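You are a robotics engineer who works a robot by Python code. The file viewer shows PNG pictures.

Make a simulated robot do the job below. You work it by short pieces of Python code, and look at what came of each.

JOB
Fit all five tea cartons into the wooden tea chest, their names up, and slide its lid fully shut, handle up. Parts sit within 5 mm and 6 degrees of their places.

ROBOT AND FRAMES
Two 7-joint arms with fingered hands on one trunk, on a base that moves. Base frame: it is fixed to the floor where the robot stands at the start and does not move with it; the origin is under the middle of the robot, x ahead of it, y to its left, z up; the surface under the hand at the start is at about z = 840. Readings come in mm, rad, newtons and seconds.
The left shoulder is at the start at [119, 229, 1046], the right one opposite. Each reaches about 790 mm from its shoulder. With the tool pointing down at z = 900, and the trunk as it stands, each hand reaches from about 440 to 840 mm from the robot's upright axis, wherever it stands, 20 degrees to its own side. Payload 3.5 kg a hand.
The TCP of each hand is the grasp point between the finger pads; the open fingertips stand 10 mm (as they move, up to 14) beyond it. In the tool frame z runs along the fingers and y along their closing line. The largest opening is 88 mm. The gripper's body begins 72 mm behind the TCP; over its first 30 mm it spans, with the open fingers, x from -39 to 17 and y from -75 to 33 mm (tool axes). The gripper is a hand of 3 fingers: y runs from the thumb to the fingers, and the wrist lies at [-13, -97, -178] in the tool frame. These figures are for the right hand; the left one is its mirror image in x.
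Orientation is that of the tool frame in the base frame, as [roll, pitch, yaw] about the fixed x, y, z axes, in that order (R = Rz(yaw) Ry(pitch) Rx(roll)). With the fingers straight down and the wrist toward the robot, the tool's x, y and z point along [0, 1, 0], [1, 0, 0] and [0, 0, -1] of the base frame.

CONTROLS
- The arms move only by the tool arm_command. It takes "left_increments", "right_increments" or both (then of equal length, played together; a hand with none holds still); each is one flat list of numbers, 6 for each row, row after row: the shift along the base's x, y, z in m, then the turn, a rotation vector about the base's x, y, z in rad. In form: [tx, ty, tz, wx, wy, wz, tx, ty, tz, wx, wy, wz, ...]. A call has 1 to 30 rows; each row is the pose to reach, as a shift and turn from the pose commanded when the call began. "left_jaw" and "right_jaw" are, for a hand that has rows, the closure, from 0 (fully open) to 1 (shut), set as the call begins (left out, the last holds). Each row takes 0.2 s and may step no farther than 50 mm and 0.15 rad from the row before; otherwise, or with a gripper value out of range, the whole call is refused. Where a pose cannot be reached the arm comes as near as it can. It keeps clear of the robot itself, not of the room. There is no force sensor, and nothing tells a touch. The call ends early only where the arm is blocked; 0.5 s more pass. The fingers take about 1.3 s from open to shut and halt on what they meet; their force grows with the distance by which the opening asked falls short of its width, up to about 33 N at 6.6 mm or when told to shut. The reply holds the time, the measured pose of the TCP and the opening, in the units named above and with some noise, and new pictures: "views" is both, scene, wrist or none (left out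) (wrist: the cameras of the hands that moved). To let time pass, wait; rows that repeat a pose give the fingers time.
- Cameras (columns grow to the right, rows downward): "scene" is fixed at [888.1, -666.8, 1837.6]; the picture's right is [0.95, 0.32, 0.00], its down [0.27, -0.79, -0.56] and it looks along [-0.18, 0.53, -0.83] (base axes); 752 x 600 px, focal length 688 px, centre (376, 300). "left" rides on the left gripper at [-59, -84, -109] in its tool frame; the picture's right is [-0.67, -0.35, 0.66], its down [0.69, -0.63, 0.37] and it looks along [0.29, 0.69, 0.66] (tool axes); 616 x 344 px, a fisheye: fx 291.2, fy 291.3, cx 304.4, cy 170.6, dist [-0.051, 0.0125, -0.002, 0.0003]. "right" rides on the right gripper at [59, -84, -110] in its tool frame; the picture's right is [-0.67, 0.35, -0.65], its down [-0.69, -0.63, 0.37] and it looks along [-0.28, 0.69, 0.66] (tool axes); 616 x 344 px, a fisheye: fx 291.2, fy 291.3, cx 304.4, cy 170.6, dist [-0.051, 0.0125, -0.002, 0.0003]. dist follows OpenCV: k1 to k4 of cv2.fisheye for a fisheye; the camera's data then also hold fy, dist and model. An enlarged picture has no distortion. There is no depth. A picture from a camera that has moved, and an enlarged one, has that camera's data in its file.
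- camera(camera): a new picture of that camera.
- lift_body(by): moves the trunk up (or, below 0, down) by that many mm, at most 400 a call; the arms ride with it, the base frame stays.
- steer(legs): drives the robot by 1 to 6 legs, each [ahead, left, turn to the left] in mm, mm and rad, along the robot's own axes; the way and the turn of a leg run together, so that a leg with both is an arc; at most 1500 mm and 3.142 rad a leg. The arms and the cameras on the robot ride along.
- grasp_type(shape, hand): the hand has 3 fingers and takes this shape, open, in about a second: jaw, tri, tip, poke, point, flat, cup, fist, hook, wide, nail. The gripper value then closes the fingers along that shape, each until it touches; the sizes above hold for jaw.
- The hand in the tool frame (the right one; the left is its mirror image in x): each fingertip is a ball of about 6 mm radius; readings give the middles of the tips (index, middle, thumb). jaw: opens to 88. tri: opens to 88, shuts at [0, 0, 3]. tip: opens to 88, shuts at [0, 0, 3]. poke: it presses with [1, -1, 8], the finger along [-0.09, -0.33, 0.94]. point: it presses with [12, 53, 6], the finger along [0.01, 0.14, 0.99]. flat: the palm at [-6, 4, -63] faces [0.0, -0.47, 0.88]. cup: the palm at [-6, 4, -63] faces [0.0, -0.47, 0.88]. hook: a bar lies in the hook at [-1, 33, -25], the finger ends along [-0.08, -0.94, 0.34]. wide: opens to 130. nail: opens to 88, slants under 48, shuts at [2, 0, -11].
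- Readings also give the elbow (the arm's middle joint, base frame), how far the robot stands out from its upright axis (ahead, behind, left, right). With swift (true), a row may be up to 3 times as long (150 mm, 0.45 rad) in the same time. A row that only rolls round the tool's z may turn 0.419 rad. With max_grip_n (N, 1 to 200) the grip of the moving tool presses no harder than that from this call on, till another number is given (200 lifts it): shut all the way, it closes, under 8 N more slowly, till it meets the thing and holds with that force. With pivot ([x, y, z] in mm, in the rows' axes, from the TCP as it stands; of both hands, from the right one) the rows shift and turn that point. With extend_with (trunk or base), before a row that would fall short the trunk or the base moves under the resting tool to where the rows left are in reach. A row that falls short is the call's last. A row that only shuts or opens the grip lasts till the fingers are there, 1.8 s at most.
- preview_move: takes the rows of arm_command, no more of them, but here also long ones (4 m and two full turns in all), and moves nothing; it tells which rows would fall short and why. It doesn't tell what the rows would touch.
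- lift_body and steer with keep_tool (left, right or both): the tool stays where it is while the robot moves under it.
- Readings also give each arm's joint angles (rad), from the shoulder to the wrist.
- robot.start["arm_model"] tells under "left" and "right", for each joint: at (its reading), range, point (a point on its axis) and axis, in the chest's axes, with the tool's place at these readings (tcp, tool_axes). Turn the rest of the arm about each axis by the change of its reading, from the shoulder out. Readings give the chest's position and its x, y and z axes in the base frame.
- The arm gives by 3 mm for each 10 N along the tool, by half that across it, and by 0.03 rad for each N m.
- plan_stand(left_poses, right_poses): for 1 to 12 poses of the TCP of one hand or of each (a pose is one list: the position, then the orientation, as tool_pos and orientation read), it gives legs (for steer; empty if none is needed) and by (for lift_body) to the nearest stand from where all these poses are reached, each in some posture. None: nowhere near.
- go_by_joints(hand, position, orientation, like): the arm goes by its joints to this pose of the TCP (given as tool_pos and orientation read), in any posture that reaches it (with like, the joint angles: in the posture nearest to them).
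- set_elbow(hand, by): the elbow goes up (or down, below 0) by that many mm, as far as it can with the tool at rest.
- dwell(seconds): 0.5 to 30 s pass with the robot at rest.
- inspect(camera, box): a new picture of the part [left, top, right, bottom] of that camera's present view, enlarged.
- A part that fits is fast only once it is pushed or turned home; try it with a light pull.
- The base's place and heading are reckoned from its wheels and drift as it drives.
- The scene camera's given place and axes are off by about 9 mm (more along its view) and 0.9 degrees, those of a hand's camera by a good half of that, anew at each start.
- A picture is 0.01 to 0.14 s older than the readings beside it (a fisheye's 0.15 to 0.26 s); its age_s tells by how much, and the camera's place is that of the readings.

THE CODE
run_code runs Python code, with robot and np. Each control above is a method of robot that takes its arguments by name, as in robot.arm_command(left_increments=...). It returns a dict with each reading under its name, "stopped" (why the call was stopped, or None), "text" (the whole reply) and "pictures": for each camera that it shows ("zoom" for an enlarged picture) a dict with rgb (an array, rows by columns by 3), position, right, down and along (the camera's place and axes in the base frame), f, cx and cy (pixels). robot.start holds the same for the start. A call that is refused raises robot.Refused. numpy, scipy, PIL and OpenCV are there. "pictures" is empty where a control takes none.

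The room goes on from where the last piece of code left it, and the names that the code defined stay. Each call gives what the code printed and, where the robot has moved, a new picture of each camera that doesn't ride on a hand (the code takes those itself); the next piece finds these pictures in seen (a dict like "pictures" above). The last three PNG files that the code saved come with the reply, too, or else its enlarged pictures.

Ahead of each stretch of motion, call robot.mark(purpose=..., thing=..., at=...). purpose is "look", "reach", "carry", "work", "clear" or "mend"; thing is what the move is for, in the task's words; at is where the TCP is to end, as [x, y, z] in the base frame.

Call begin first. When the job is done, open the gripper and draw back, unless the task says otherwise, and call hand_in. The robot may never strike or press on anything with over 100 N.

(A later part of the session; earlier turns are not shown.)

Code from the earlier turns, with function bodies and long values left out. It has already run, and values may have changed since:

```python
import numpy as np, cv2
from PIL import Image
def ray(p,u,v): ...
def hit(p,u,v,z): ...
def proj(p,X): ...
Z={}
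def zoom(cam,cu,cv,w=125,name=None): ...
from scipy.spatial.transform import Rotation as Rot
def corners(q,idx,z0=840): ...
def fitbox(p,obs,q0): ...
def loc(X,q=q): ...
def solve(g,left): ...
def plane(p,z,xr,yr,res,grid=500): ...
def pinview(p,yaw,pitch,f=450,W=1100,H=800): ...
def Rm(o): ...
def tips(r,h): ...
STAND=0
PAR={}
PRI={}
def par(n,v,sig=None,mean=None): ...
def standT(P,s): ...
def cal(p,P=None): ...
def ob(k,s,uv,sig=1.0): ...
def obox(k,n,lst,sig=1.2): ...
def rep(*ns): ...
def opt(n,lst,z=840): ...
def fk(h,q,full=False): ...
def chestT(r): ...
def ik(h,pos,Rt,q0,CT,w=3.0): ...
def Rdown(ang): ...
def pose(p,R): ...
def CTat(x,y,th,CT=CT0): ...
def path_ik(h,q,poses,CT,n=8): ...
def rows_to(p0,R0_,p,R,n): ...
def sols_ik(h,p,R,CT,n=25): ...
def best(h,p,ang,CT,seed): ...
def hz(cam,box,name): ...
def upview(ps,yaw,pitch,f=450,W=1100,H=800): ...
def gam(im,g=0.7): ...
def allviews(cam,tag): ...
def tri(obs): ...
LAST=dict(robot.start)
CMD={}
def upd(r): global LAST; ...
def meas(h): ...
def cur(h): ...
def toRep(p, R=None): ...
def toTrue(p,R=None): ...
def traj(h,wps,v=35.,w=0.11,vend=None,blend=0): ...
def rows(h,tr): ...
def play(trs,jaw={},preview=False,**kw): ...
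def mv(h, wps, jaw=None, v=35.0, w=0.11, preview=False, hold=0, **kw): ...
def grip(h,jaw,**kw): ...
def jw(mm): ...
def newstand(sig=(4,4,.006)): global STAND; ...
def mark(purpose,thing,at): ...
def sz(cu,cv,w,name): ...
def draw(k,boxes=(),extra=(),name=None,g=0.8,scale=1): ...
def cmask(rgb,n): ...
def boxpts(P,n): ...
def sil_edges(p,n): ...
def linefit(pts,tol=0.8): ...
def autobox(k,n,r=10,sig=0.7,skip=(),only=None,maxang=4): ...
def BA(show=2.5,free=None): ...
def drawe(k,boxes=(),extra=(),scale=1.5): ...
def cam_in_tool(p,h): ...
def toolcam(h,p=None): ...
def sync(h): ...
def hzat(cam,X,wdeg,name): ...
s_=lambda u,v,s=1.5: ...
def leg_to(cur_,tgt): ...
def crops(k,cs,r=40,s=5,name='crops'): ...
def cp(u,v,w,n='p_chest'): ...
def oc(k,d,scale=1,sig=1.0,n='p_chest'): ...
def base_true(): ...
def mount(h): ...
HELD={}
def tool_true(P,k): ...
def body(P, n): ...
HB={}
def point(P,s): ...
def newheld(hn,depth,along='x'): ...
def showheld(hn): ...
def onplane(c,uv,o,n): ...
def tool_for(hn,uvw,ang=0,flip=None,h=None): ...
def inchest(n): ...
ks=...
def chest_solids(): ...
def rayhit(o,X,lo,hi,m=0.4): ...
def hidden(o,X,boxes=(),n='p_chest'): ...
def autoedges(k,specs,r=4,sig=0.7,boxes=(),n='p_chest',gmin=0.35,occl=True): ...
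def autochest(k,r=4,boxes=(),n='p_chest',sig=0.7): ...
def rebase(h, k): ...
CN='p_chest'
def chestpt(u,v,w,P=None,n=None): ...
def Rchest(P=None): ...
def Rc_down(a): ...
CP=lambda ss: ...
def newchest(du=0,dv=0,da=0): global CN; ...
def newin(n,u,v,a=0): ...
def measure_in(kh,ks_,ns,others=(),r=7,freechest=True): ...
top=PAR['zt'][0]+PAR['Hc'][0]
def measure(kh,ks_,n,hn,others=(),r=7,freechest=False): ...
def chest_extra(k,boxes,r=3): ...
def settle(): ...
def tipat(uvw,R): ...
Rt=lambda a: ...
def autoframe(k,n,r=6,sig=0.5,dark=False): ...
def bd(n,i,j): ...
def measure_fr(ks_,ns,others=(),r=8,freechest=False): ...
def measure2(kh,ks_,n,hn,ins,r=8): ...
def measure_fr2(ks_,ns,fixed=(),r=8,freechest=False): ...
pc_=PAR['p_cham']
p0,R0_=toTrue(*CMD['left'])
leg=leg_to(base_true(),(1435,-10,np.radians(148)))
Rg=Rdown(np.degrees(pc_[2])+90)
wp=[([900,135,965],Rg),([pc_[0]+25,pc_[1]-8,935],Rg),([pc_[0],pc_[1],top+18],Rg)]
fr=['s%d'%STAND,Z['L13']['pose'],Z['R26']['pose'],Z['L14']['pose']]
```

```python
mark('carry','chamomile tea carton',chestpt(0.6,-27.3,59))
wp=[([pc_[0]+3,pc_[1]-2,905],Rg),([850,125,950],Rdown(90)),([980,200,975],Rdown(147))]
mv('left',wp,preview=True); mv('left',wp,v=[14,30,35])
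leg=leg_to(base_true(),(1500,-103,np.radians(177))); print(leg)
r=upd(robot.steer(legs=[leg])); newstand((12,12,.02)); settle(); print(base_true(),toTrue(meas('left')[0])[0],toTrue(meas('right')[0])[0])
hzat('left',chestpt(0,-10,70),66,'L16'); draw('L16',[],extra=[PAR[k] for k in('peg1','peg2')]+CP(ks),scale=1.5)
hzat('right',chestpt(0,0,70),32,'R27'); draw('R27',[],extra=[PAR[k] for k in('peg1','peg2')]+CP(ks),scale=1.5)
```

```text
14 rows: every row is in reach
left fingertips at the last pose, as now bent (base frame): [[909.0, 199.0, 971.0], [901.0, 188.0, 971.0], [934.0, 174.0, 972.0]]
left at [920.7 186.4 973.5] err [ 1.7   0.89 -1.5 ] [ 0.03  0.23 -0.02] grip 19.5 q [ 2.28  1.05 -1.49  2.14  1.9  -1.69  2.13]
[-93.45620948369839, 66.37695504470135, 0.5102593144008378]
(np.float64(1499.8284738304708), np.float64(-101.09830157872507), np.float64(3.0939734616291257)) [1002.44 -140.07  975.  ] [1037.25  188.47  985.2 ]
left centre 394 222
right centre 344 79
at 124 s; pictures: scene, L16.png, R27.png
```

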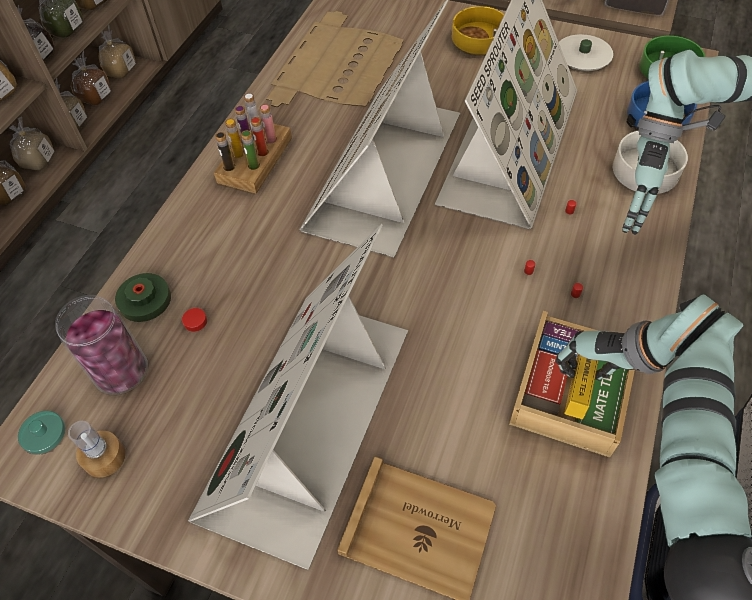

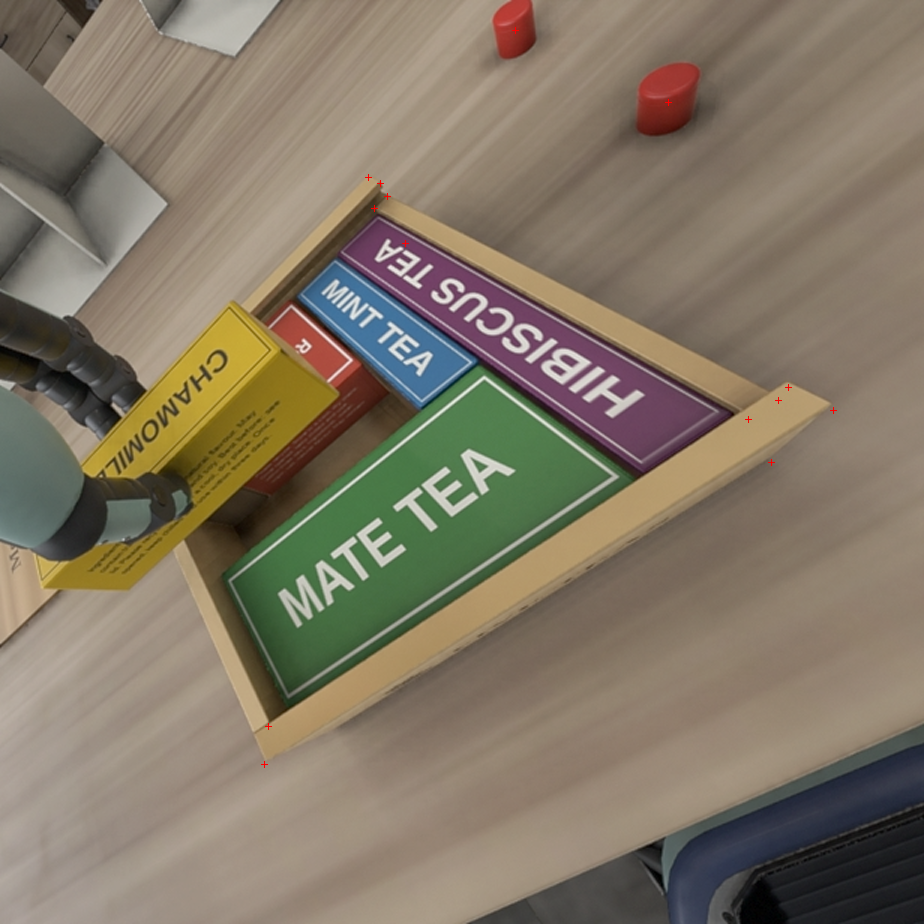

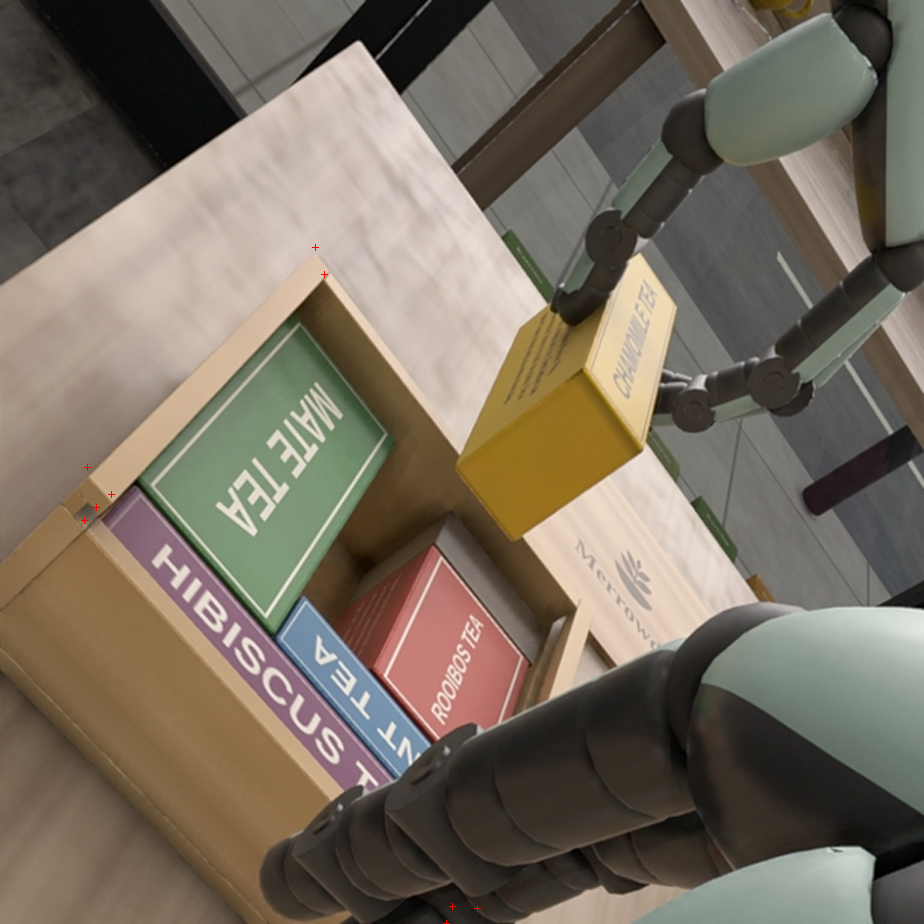

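```python
INS=['roo#in','mate#2#in','hib#2#in','mint#in']
oc('L16',{'W,L,H':(831,403),'W,-L,H':(266,758)},1.5,2,n=CN); oc('R27',{'W,L,H':(87,477),'W,-L,H':(316,254)},1.5,2,n=CN)
opt('k1base',[('L16',s_(167,205),1.5)]); opt('k2base',[('L16',s_(234,55),1.5)])
fr=['s%d'%STAND,Z['L16']['pose'],Z['R27']['pose']]; BA(free=fr)
newheld('h_cham2',2); PAR['h_cham2']=PAR['h_cham'].copy(); HELD['cham#b']=('L16','h_cham2'); sz(580,385,150,'S25')
for rr in (7,4):
    for k in ('L16','R27','S25'):
        autobox(k,'cham#b',r=rr); autoframe(k,'cham#b',rr,dark=True); autochest(k,4,INS+['cham#b'],n=CN)
        for m in INS: autoframe(k,m,4)
    BA(show=4,free=fr+['h_cham2','p_mint#in'])
rep('s%d'%STAND); showheld('h_cham2'); inchest('cham#b'); inchest('mint#in'); [print(PAR[f]) for f in fr]
drawe('L16',['cham#b']); drawe('R27',['cham#b']); drawe('S25',['cham#b'],scale=1.3)
```

```text
rms 0.3 n 6
rms 1.08 n 73
  big R27 [('cham#b', (-1, -1, 0)), ('cham#b', (-1, 1, 0))] [5.08 5.4 ]
rms 1.13 n 72
  big R27 [('cham#b', (-1, -1, 0)), ('cham#b', (-1, 1, 0))] [4.83 4.77]
  big R27 ['-W,L,H', '-W,-L,H'] [-2.82  0.21]
s6 [84.12 48.26  3.88] +- [0.65 1.01 0.11]
h_cham2 [-0.63 -1.4  -1.98] [ 0.37  0.53 -2.68] +- [0.3  0.17 0.24] [0.24 0.28 0.11]
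cham#b top middle uvw [  1.85 -40.85 137.91] rpy [  0.14  -0.62 -88.65]
mint#in top middle uvw [-26.59  43.05  47.1 ] rpy [ 0.    0.   -0.25]
[84.12 48.26  0.07]
[-0.02  0.02  0.16 -0.    0.   -0.  ]
[ 0.02 -0.03  1.06  0.   -0.    0.  ]
at 124 s; pictures: L16.png, R27.png, S25.png
```

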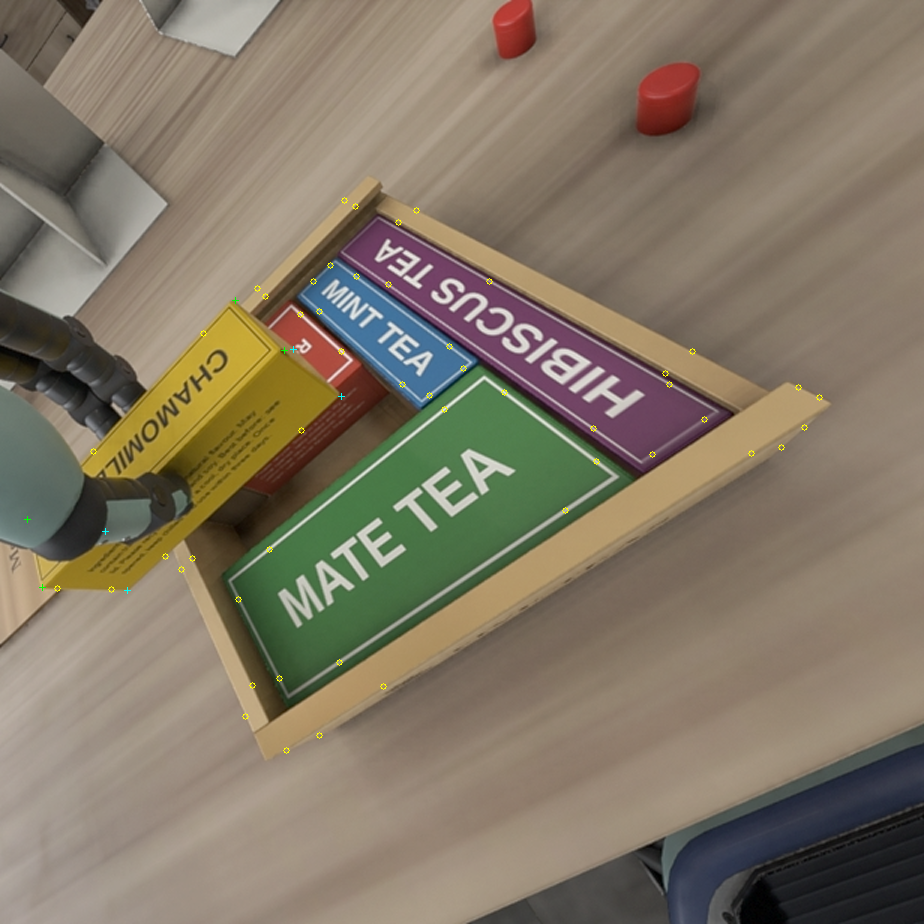

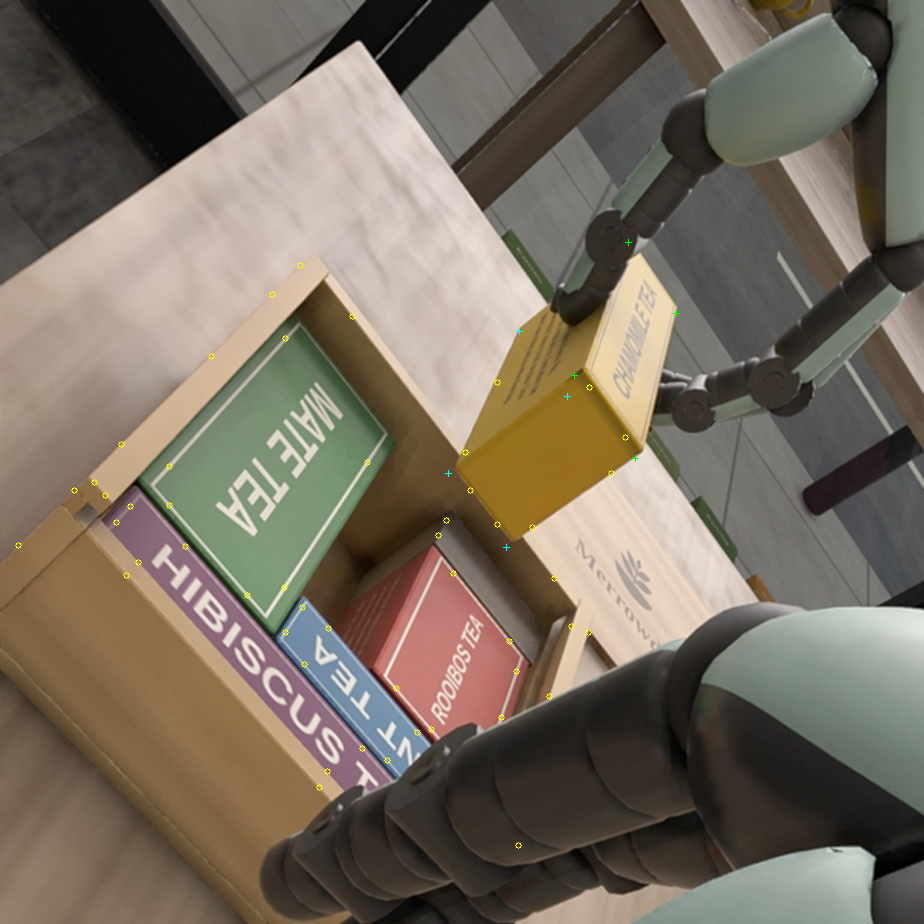

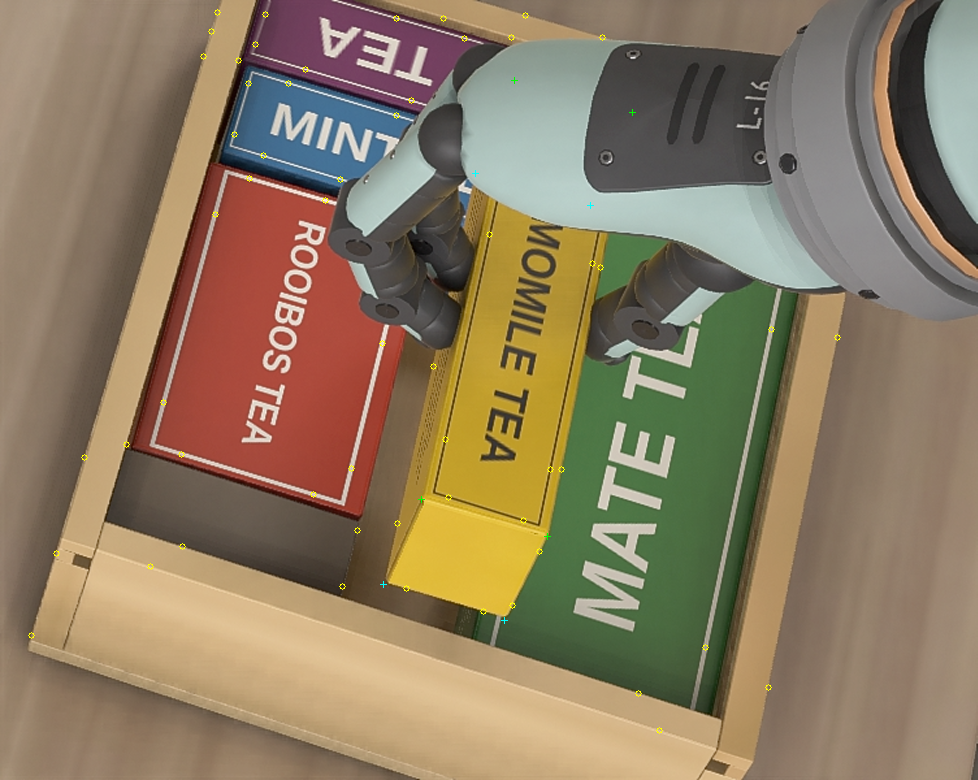

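```python
rebase('left','L16')
wp=[tool_for('h_cham2',x,-90) for x in ((0.6,-27,116),(0.6,-26.5,106.5))]
mv('left',wp,v=[14,5],w=0.03,hold=3)
hzat('left',chestpt(0,-15,60),66,'L17'); hzat('right',chestpt(0,0,60),28,'R28'); sz(580,385,150,'S26')
newheld('h_cham3',2); PAR['h_cham3']=PAR['h_cham2'].copy(); HELD['cham#c']=('L17','h_cham3')
PRI[Z['R28']['pose']]=(np.zeros(6),np.array([2,2,2,.006,.006,.006]))
measure2('L17',['R28','S26'],'cham#c','h_cham3',INS,r=7); drawe('L17',['cham#c']); drawe('R28',['cham#c']); drawe('S26',['cham#c'],scale=1.3)
```

```text
left at [ 918.6 -141.6  943.9] err [ 0.28 -1.3  -0.8 ] [0.12 0.09 0.26] grip 19.5 q [ 2.21  1.   -1.51  2.16  1.78 -1.65  2.17]
left centre 357 232
right centre 339 83
rms 3.45 n 53
  big L17 [('cham#c', (-1, -1, 1)), ('cham#c', (1, -1, 1))] [3.79 1.84]
  big L17 ['mint#in frame -1 1', 'mint#in frame 1 1'] [ -9.33 -10.64]
  big R28 [('cham#c', (-1, -1, 0)), ('cham#c', (-1, 1, 0))] [5.65 4.83]
  big S26 [('cham#c', (-1, -1, 0)), ('cham#c', (1, -1, 0))] [-12.01 -10.42]
rms 1.45 n 54
  big L17 [('cham#c', (-1, -1, 1)), ('cham#c', (1, -1, 1))] [3.4  1.89]
  big R28 [('cham#c', (-1, -1, 0)), ('cham#c', (-1, 1, 0))] [4.93 4.96]
h_cham3 [ 0.57 -1.44 -1.16] [ 0.46  0.66 -3.08] +- [0.23 0.12 0.21] [0.24 0.27 0.11]
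e_left_1263 [-0.53  1.78  1.51] [0.13 0.16 0.  ]
e_right_1263 [0.25 0.03 0.04] [-0.03 -0.05 -0.11]
cham#c top middle uvw [  0.61 -27.2  105.38] rpy [ -0.15   0.22 -89.4 ]
at 126 s; pictures: scene, L17.png, R28.png, S26.png
```

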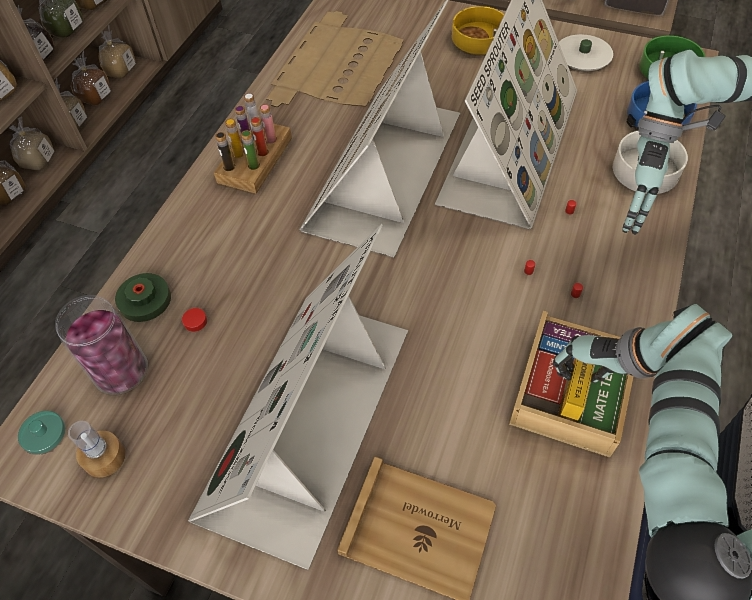

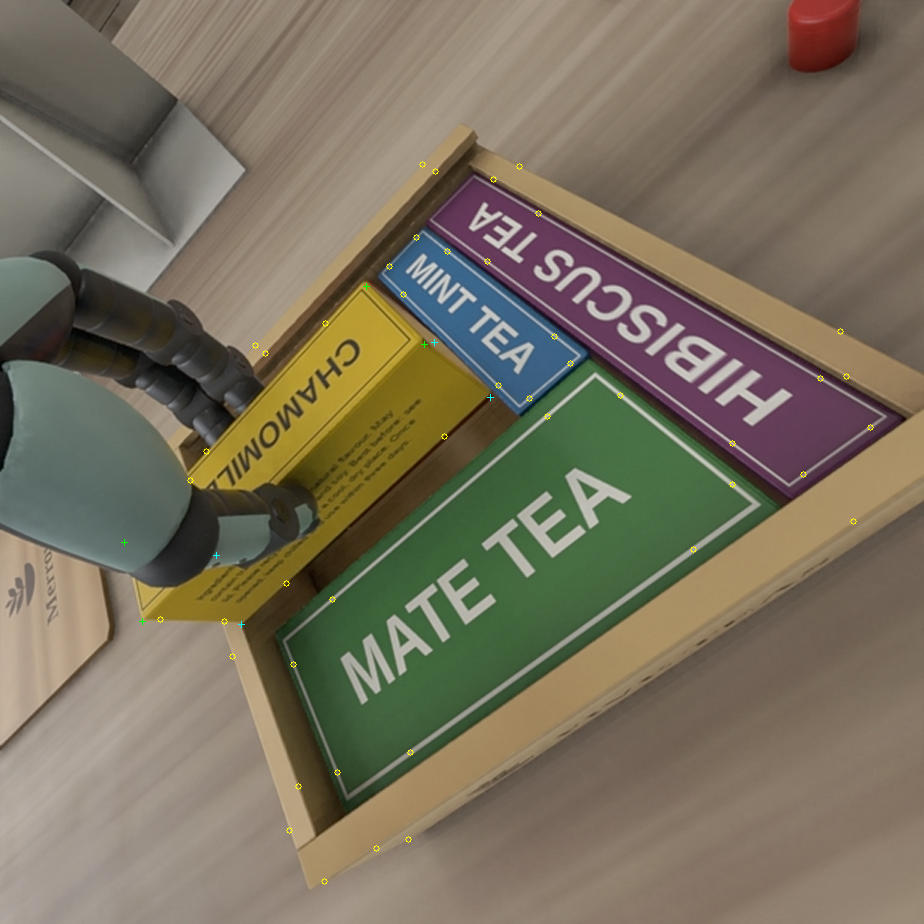

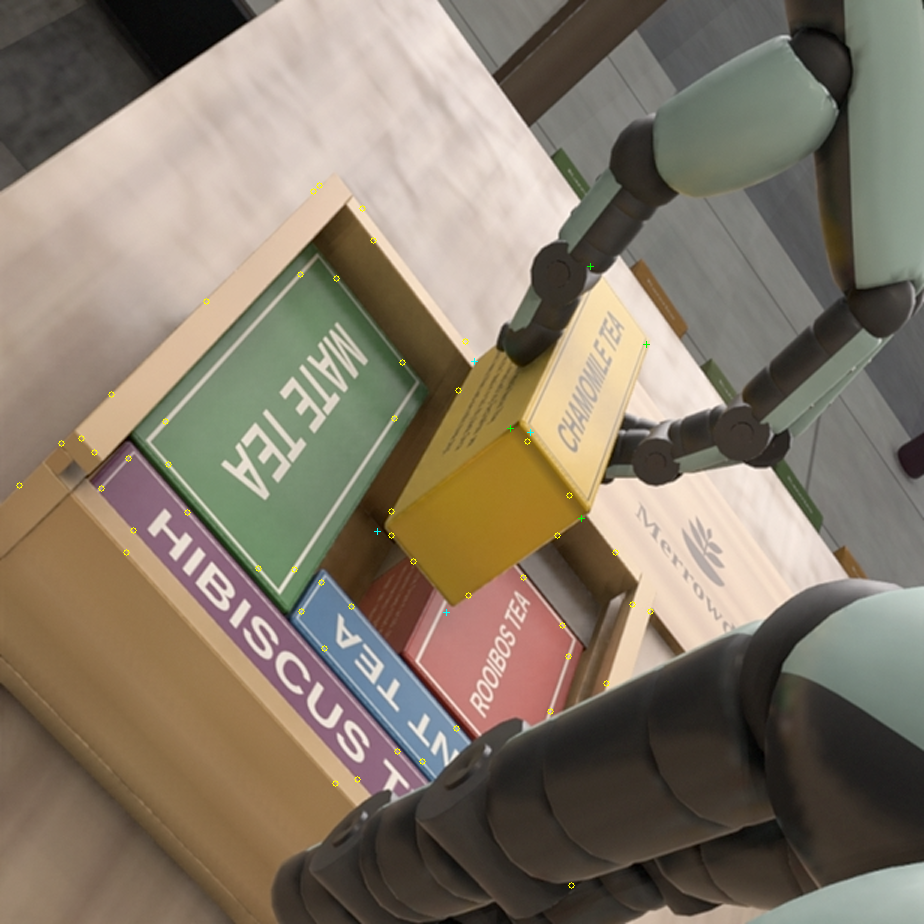

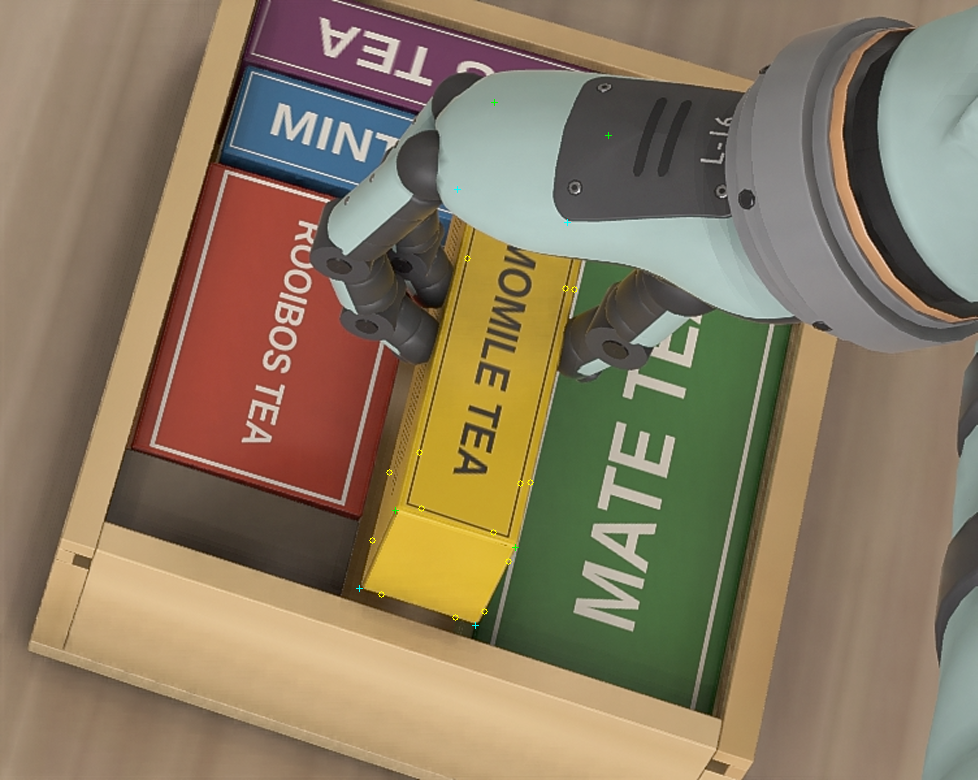

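```python
rebase('left','L17')
wp=[tool_for('h_cham3',x,-90) for x in ((0.6,-26.8,103),(0.6,-26.8,96),(0.6,-27.3,91),(0.6,-27.3,81))]
mv('left',wp,v=[3,8,7,6],w=0.03,hold=2)
hzat('left',chestpt(0,-15,55),66,'L18'); hzat('right',chestpt(0,0,55),28,'R29'); sz(580,385,150,'S27')
newheld('h_cham4',2); PAR['h_cham4']=PAR['h_cham3'].copy(); HELD['cham#d']=('L18','h_cham4')
measure2('L18',['R29','S27'],'cham#d','h_cham4',INS,r=5); drawe('R29',['cham#d']); drawe('S27',['cham#d'],scale=1.3)
```

```text
left at [ 918.2 -142.7  919.5] err [-0.18 -2.8  -0.54] [-0.09 -0.09  0.14] grip 19.5 q [ 2.16  0.99 -1.53  2.18  1.71 -1.63  2.19]
left centre 341 224
right centre 337 85
rms 3.29 n 51
  big L18 [('cham#d', (-1, -1, 1)), ('cham#d', (1, -1, 1))] [4.43 1.24]
  big L18 [('cham#d', (-1, 1, 0)), ('cham#d', (1, 1, 0))] [5.84 2.18]
  big R29 ['-W,L,H', '-W,-L,H'] [ 3.19 -0.3 ]
  big S27 [('cham#d', (-1, -1, 0)), ('cham#d', (1, -1, 0))] [-11.83  -9.61]
  big S27 ['cham#d frame -1 1', 'cham#d frame 1 1'] [ -8.88 -10.22]
rms 1.28 n 55
  big L18 [('cham#d', (-1, -1, 1)), ('cham#d', (1, -1, 1))] [4.13 0.83]
  big L18 [('cham#d', (-1, 1, 0)), ('cham#d', (1, 1, 0))] [5.6  2.04]
h_cham4 [ 0.29 -1.68 -1.67] [ 0.08  1.57 -2.23] +- [0.12 0.1  0.17] [0.27 0.26 0.11]
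e_left_1280 [-1.74  0.05 -0.06] [-0.04  0.1   0.  ]
e_right_1280 [ 0.04 -0.05 -0.05] [-0.03 -0.04 -0.09]
cham#d top middle uvw [  0.68 -29.35  81.52] rpy [ -0.46  -0.95 -90.72]
at 128 s; pictures: scene, R29.png, S27.png
```

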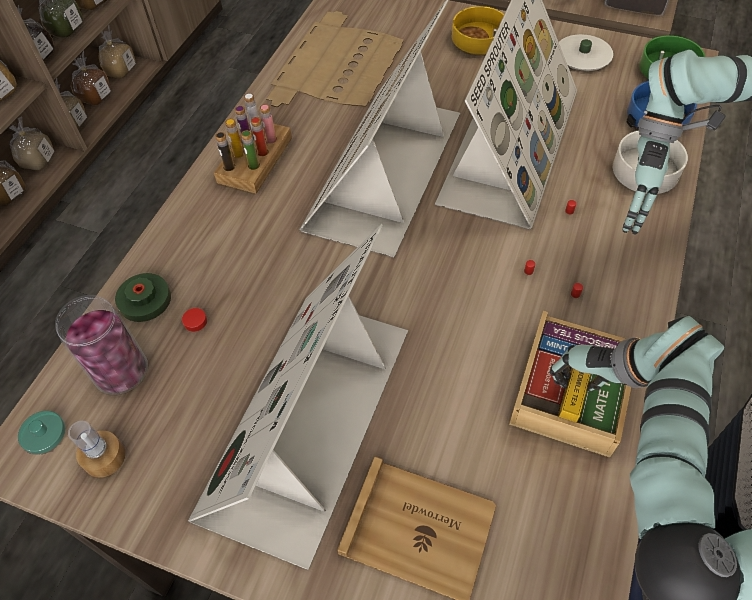

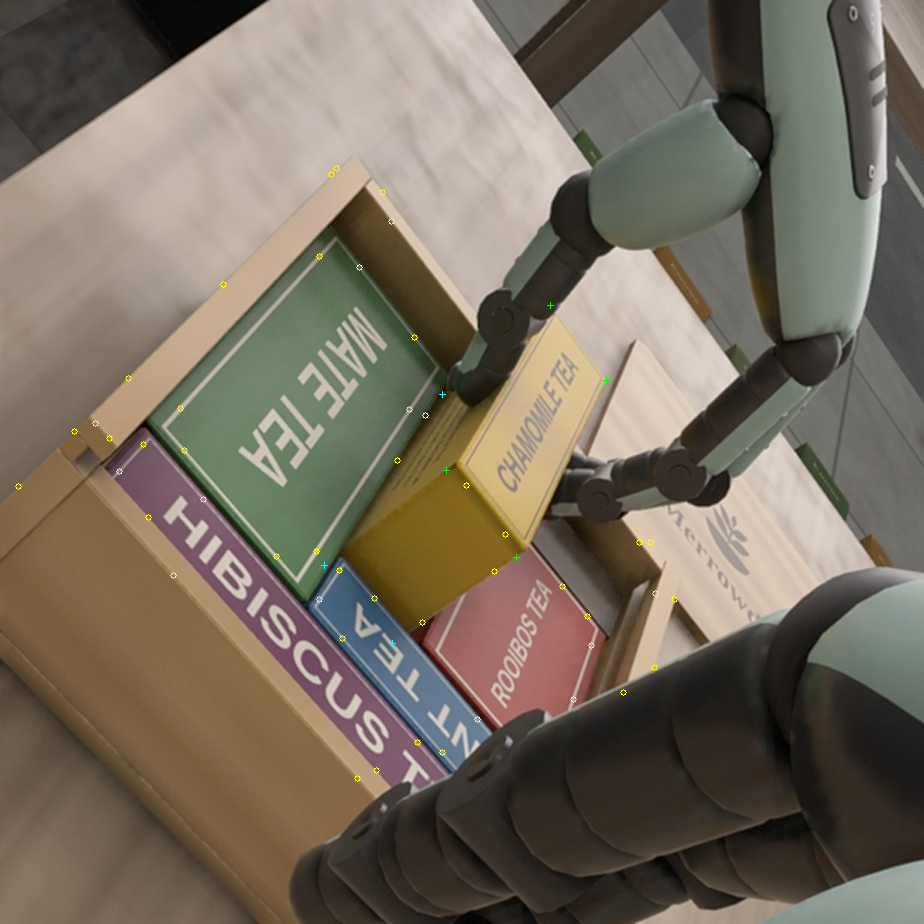

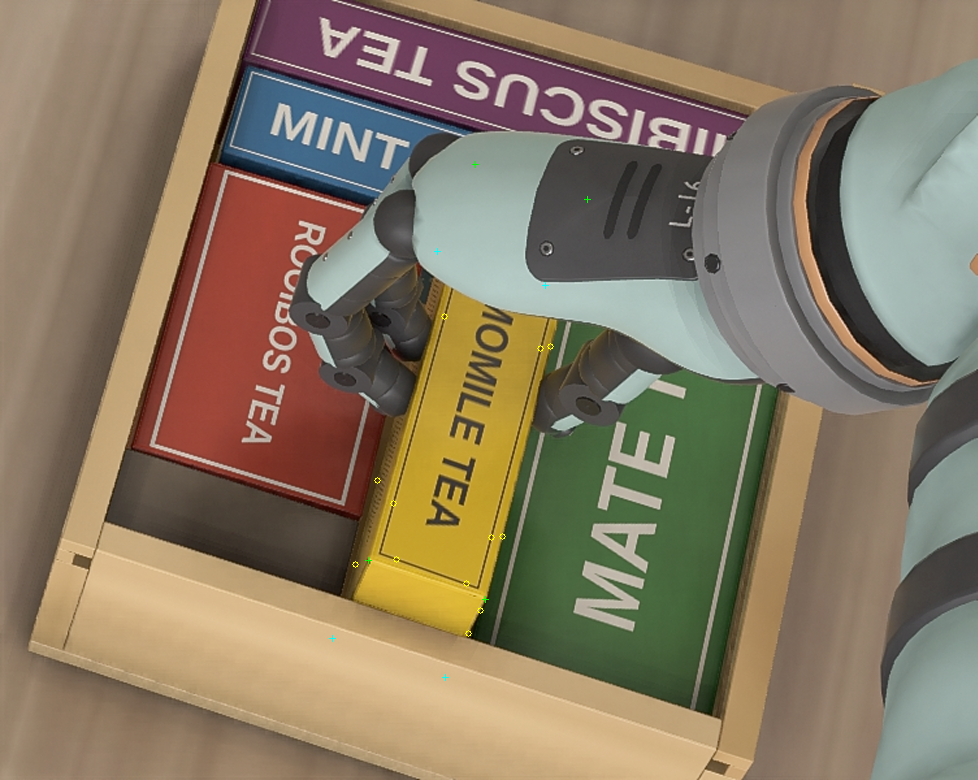

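```python
rebase('left','L18')
wp=[tool_for('h_cham4',x,-90) for x in ((0.6,-28,72),(0.6,-27.8,60.3))]
mv('left',wp,v=[7,5],w=0.03)
grip('left',jw(38)); settle(); print(LAST['left_fingertips'])
hzat('left',chestpt(0,-15,47),66,'L19'); hzat('right',chestpt(0,0,50),28,'R30'); sz(580,385,150,'S28'); newin('cham#in',0.6,-28,90)
measure_fr2(['L19','R30','S28'],['cham#in'],INS,r=5); drawe('R30',['cham#in']); drawe('S28',['cham#in'],scale=1.3)
```

```text
left at [ 918.5 -141.6  899.2] err [ 0.45 -0.97  0.38] [-0.32 -0.45 -0.26] grip 19.6 q [ 2.12  0.97 -1.55  2.19  1.65 -1.61  2.22]
left at [ 918.4 -141.5  899.5] err [ 0.35 -0.87  0.68] [-0.21 -0.46 -0.26] grip 37.6 q [ 2.12  0.97 -1.55  2.19  1.65 -1.61  2.22]
[[-5.6, 24.2, 2.8], [9.0, 24.9, 3.2], [0.0, -26.0, 3.5]]
left centre 327 220
right centre 334 86
rms 2.3 n 49
  big L19 ['cham#in frame -1 1', 'cham#in frame 1 1'] [-3.92 -5.02]
  big R30 ['cham#in frame -1 1', 'cham#in frame 1 1'] [-5.53 -6.06]
  big S28 ['cham#in frame -1 1', 'cham#in frame 1 1'] [2.2  1.52]
rms 1.51 n 48
  big L19 ['cham#in frame -1 1', 'cham#in frame 1 1'] [-4.39 -4.72]
cham#in top middle uvw [  1.1 -28.   47.1] rpy [ 0.    0.   90.45]
at 131 s; pictures: scene, R30.png, S28.png
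```

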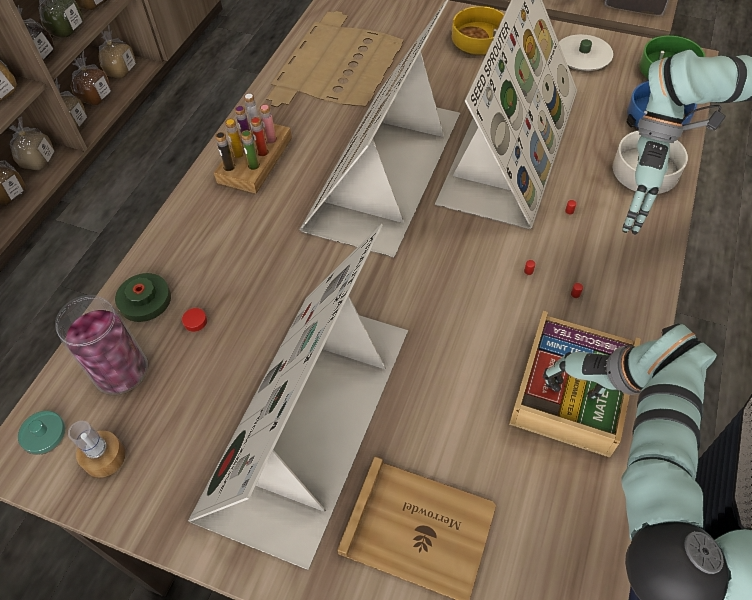

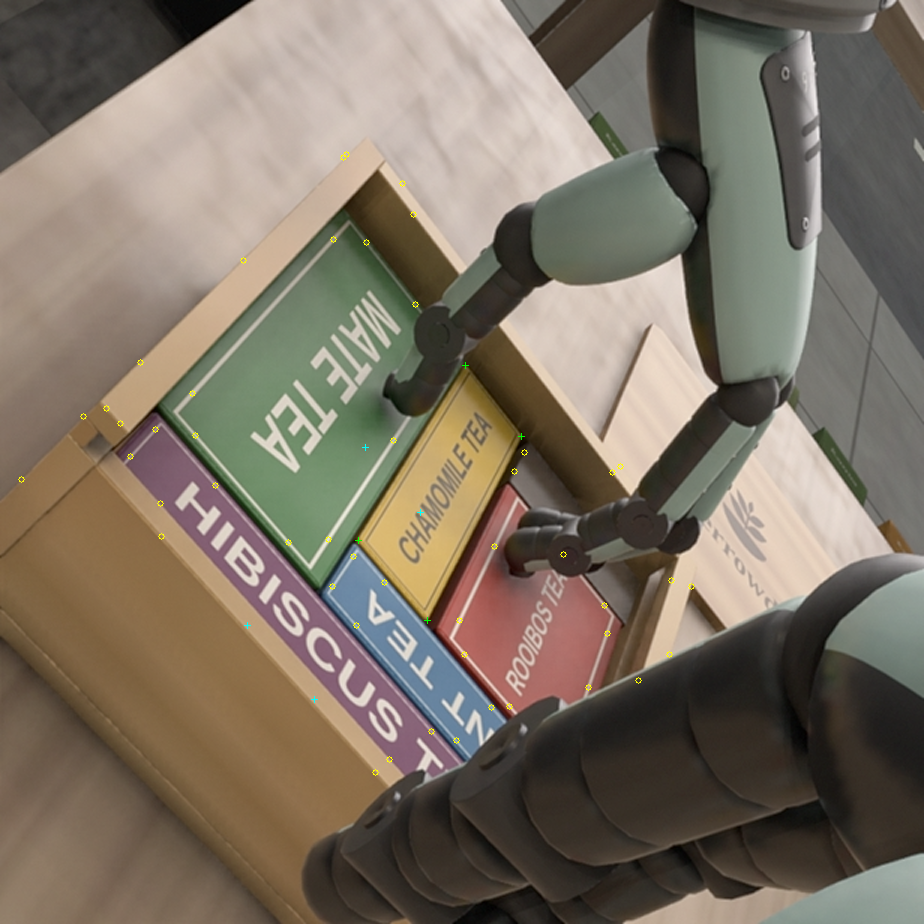

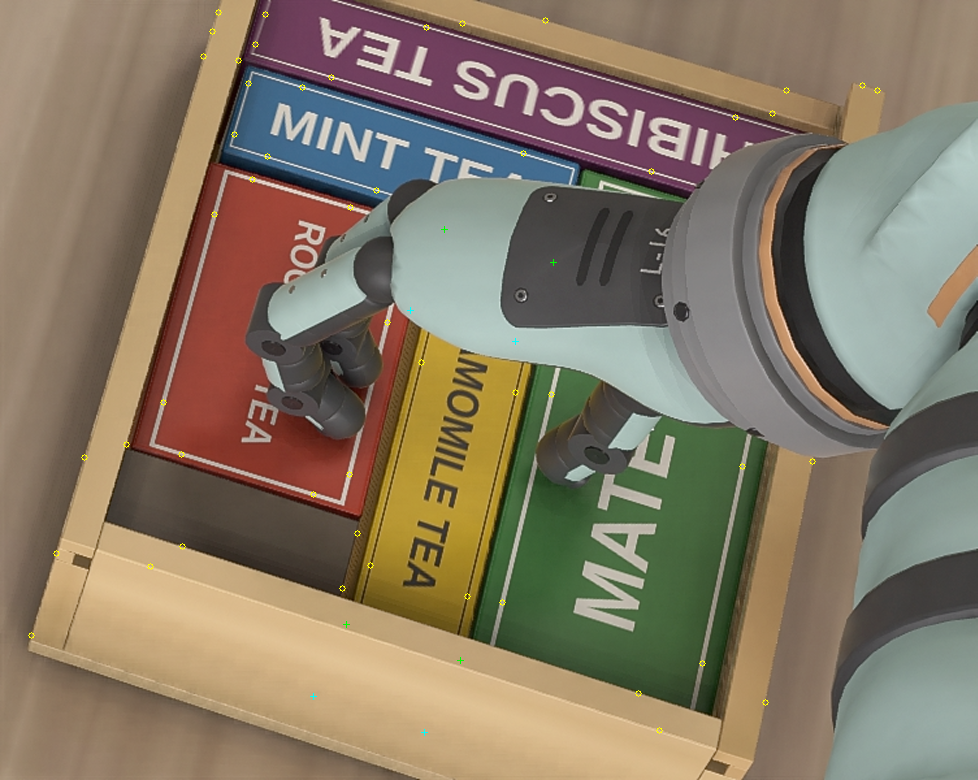

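```python
draw('Slid2',scale=1.4,g=0.75); draw('Slid3',scale=1.4,g=0.75); draw('L9lid',scale=1.6,g=0.7)
```

```text
at 131 s; pictures: Slid2.png, Slid3.png, L9lid.png
```

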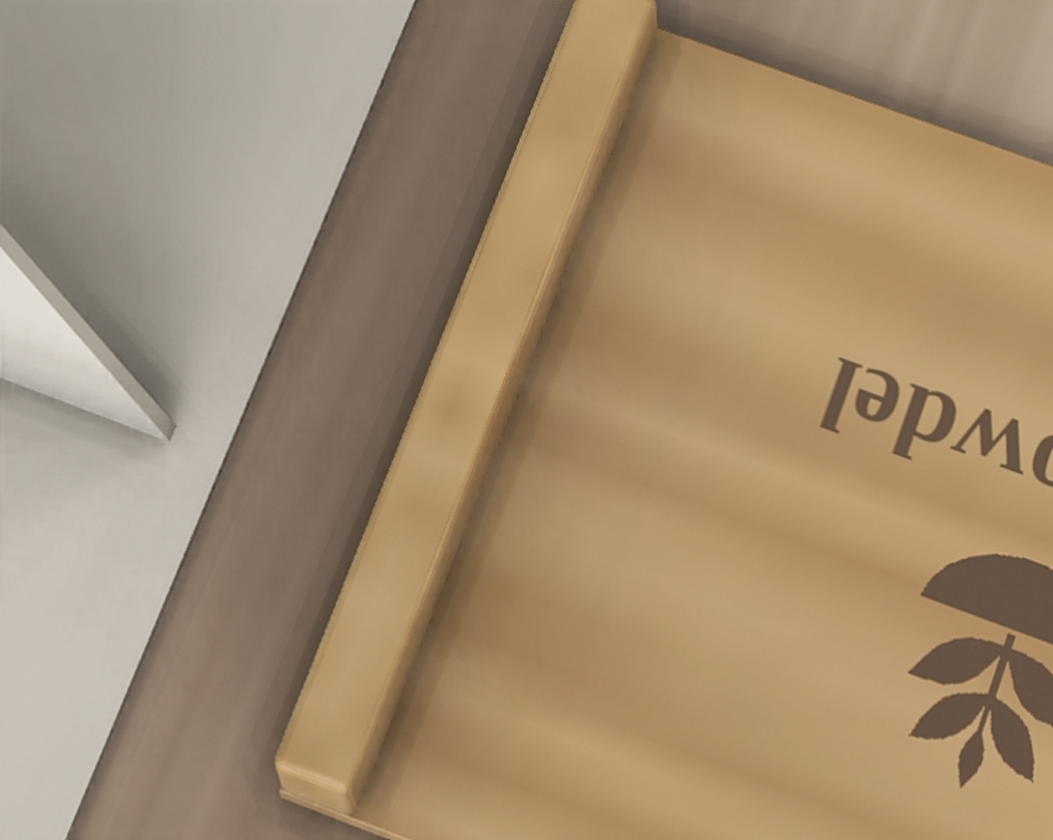

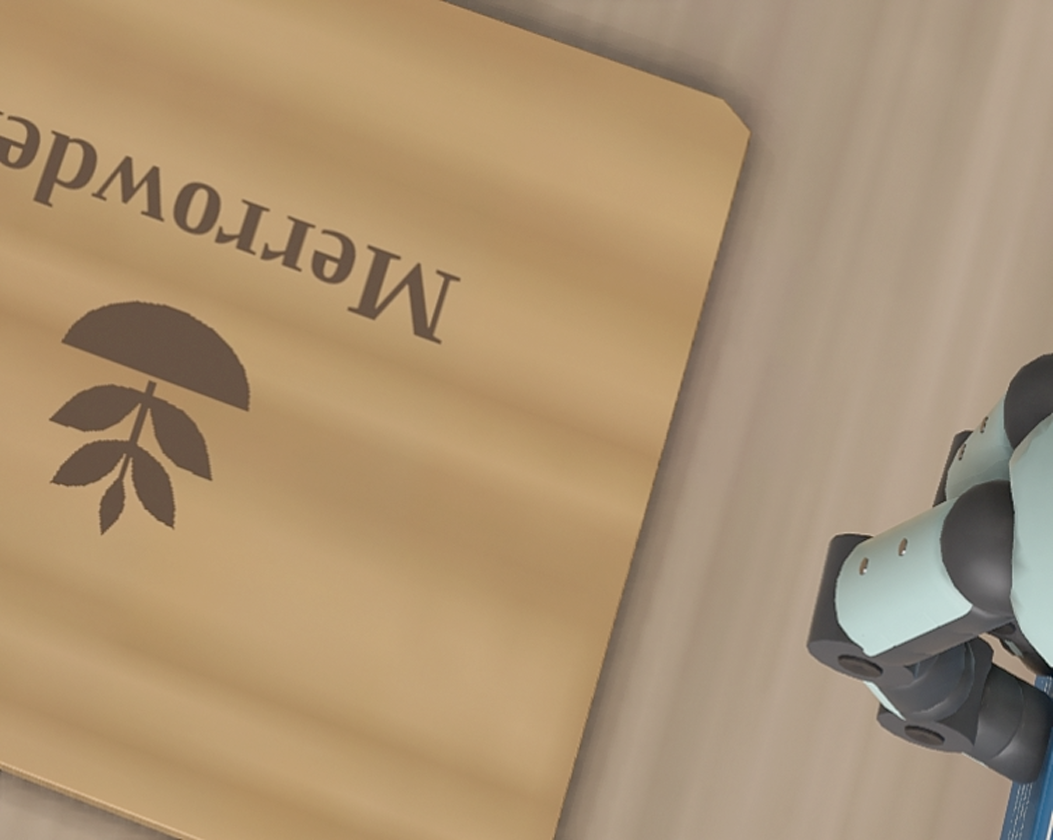

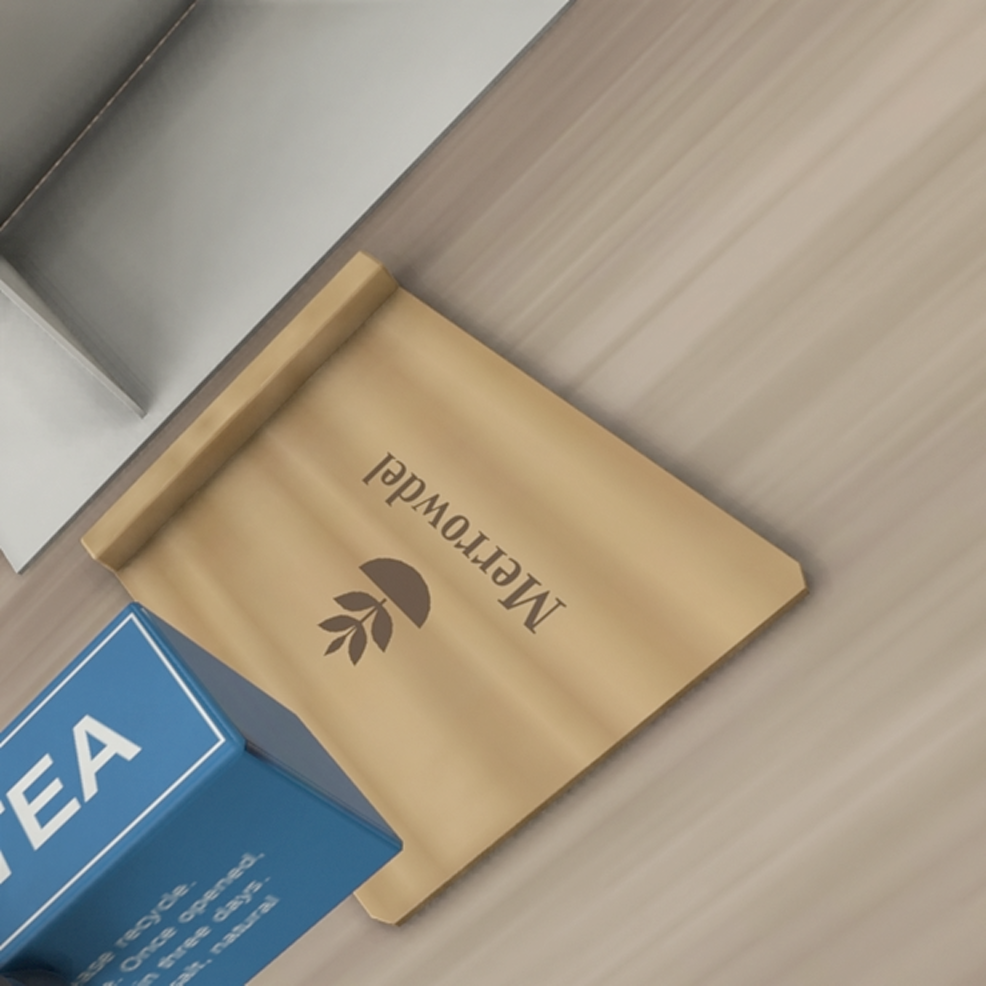

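```python
par('lidd',[189,74,4,4,4,12,16]); par('p_lid',[735,-385,-0.03])
LOGO=dict(A=(75,-5),B=(110,-5),C=(92,-40),D=(55,20),E=(140,20),F=(140,33))
for k,v in LOGO.items(): par('logo'+k,v)
LIDH={}
def lidbody(P,n):
    if n in LIDH:
        k,hn=LIDH[n]; pt,Rt=tool_true(P,k); v=P[hn]; return pt+Rt@v[:3],Rt@Rot.from_rotvec(v[3:]).as_matrix()@HB[hn]
    if 'f_'+n in P:
        v=P['f_'+n]; return v[:3],Rot.from_euler('xyz',v[3:]).as_matrix()
    x,y,a=P['p_'+n]; return np.array([x,y,P['zt'][0]]),Rot.from_rotvec([0,0,a]).as_matrix()
def lp(s,n='lid'):
    def f(P):
        L,W,T,cx,cy,bt,bh=P['lidd']; o,R=lidbody(P,n)
        X=np.r_[P['logo'+s],T] if s in LOGO else np.array(eval(f.code,None,dict(L=L,W=W,T=T,cx=cx,cy=cy,bt=bt,bh=bh)),float)
        return o+R@X
    f.code=None if s in LOGO else compile('(%s)'%s,'','eval'); return ('fn',f,n+':'+s)
def ol(k,d,scale=1,sig=1.0,n='lid'):
    for s,uv in d.items(): ob(k,lp(s,n),s_(*uv,scale),sig*(2 if 'bh' in s else 1))
ol('Slid2',{'0,-W,0':(279,795),'0,-W,bh':(274,764),'bt,-W,bh':(355,789),'bt,-W,T':(355,813),'bt,W,T':(659,28),'A':(920,596),'C':(961,789),'D':(819,430)},1.4)
ol('Slid3',{'L-cx,W,T':(725,99),'L,W-cy,T':(751,132),'A':(61,342),'B':(249,411),'C':(102,535),'E':(443,344),'F':(460,279)},1.4)
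ol('L9lid',{'0,W,bh':(361,249),'bt,W,bh':(385,264),'bt,W,T':(400,286),'0,-W,bh':(80,540),'bt,-W,bh':(96,556),'L-cx,W,T':(800,563),'L,W-cy,T':(806,588),'L,cy-W,T':(395,922),'L-cx,-W,T':(373,917),'L,cy-W,0':(397,926),'A':(358,568),'B':(420,629),'C':(324,656),'D':(362,483),'E':(537,635),'F':(567,604)},1.6)
LF=['lidd','p_lid']+['logo'+k for k in LOGO]
BA(free=LF+[Z['L9lid']['pose']]); rep(*LF); print(PAR[Z['L9lid']['pose']])
LK=['0,W,bh','bt,W,bh','bt,W,T','0,W,0','bt,W,0','0,-W,bh','bt,-W,bh','bt,-W,T','0,-W,0','L-cx,W,T','L,W-cy,T','L,cy-W,T','L-cx,-W,T','L-cx,W,0','L,W-cy,0','L,cy-W,0','L-cx,-W,0']+list(LOGO)
LP=lambda n='lid':[point(PAR,lp(s,n)) for s in LK]
draw('R18',extra=LP(),scale=2); im=np.array(Image.open('R18.png'))[:420,:700]; Image.fromarray(im).save('R18.png')
draw('L7c',extra=LP(),scale=2); im=np.array(Image.open('L7c.png'))[480:1050,:420]; Image.fromarray(im).save('L7c.png')
draw('Slid',extra=LP(),scale=1.3)
```

```text
rms 0.7 n 39
lidd [191.42  73.22   4.28   5.67   3.92  13.84  18.64] +- [0.35 0.16 0.89 0.26 0.22 0.3  1.03]
p_lid [ 737.91 -382.26   -2.2 ] +- [0.25 0.25 0.07]
logoA [90.89 -6.17] +- [0.29 0.19]
logoB [124.43  -5.96] +- [0.33 0.24]
logoC [107.66 -33.92] +- [0.29 0.19]
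logoD [65.38 14.53] +- [0.35 0.25]
logoE [151.99  16.13] +- [0.33 0.25]
logoF [151.43  27.73] +- [0.34 0.25]
[-0.05  0.15  0.05  0.    0.    0.  ]
at 131 s; pictures: R18.png, L7c.png, Slid.png
```

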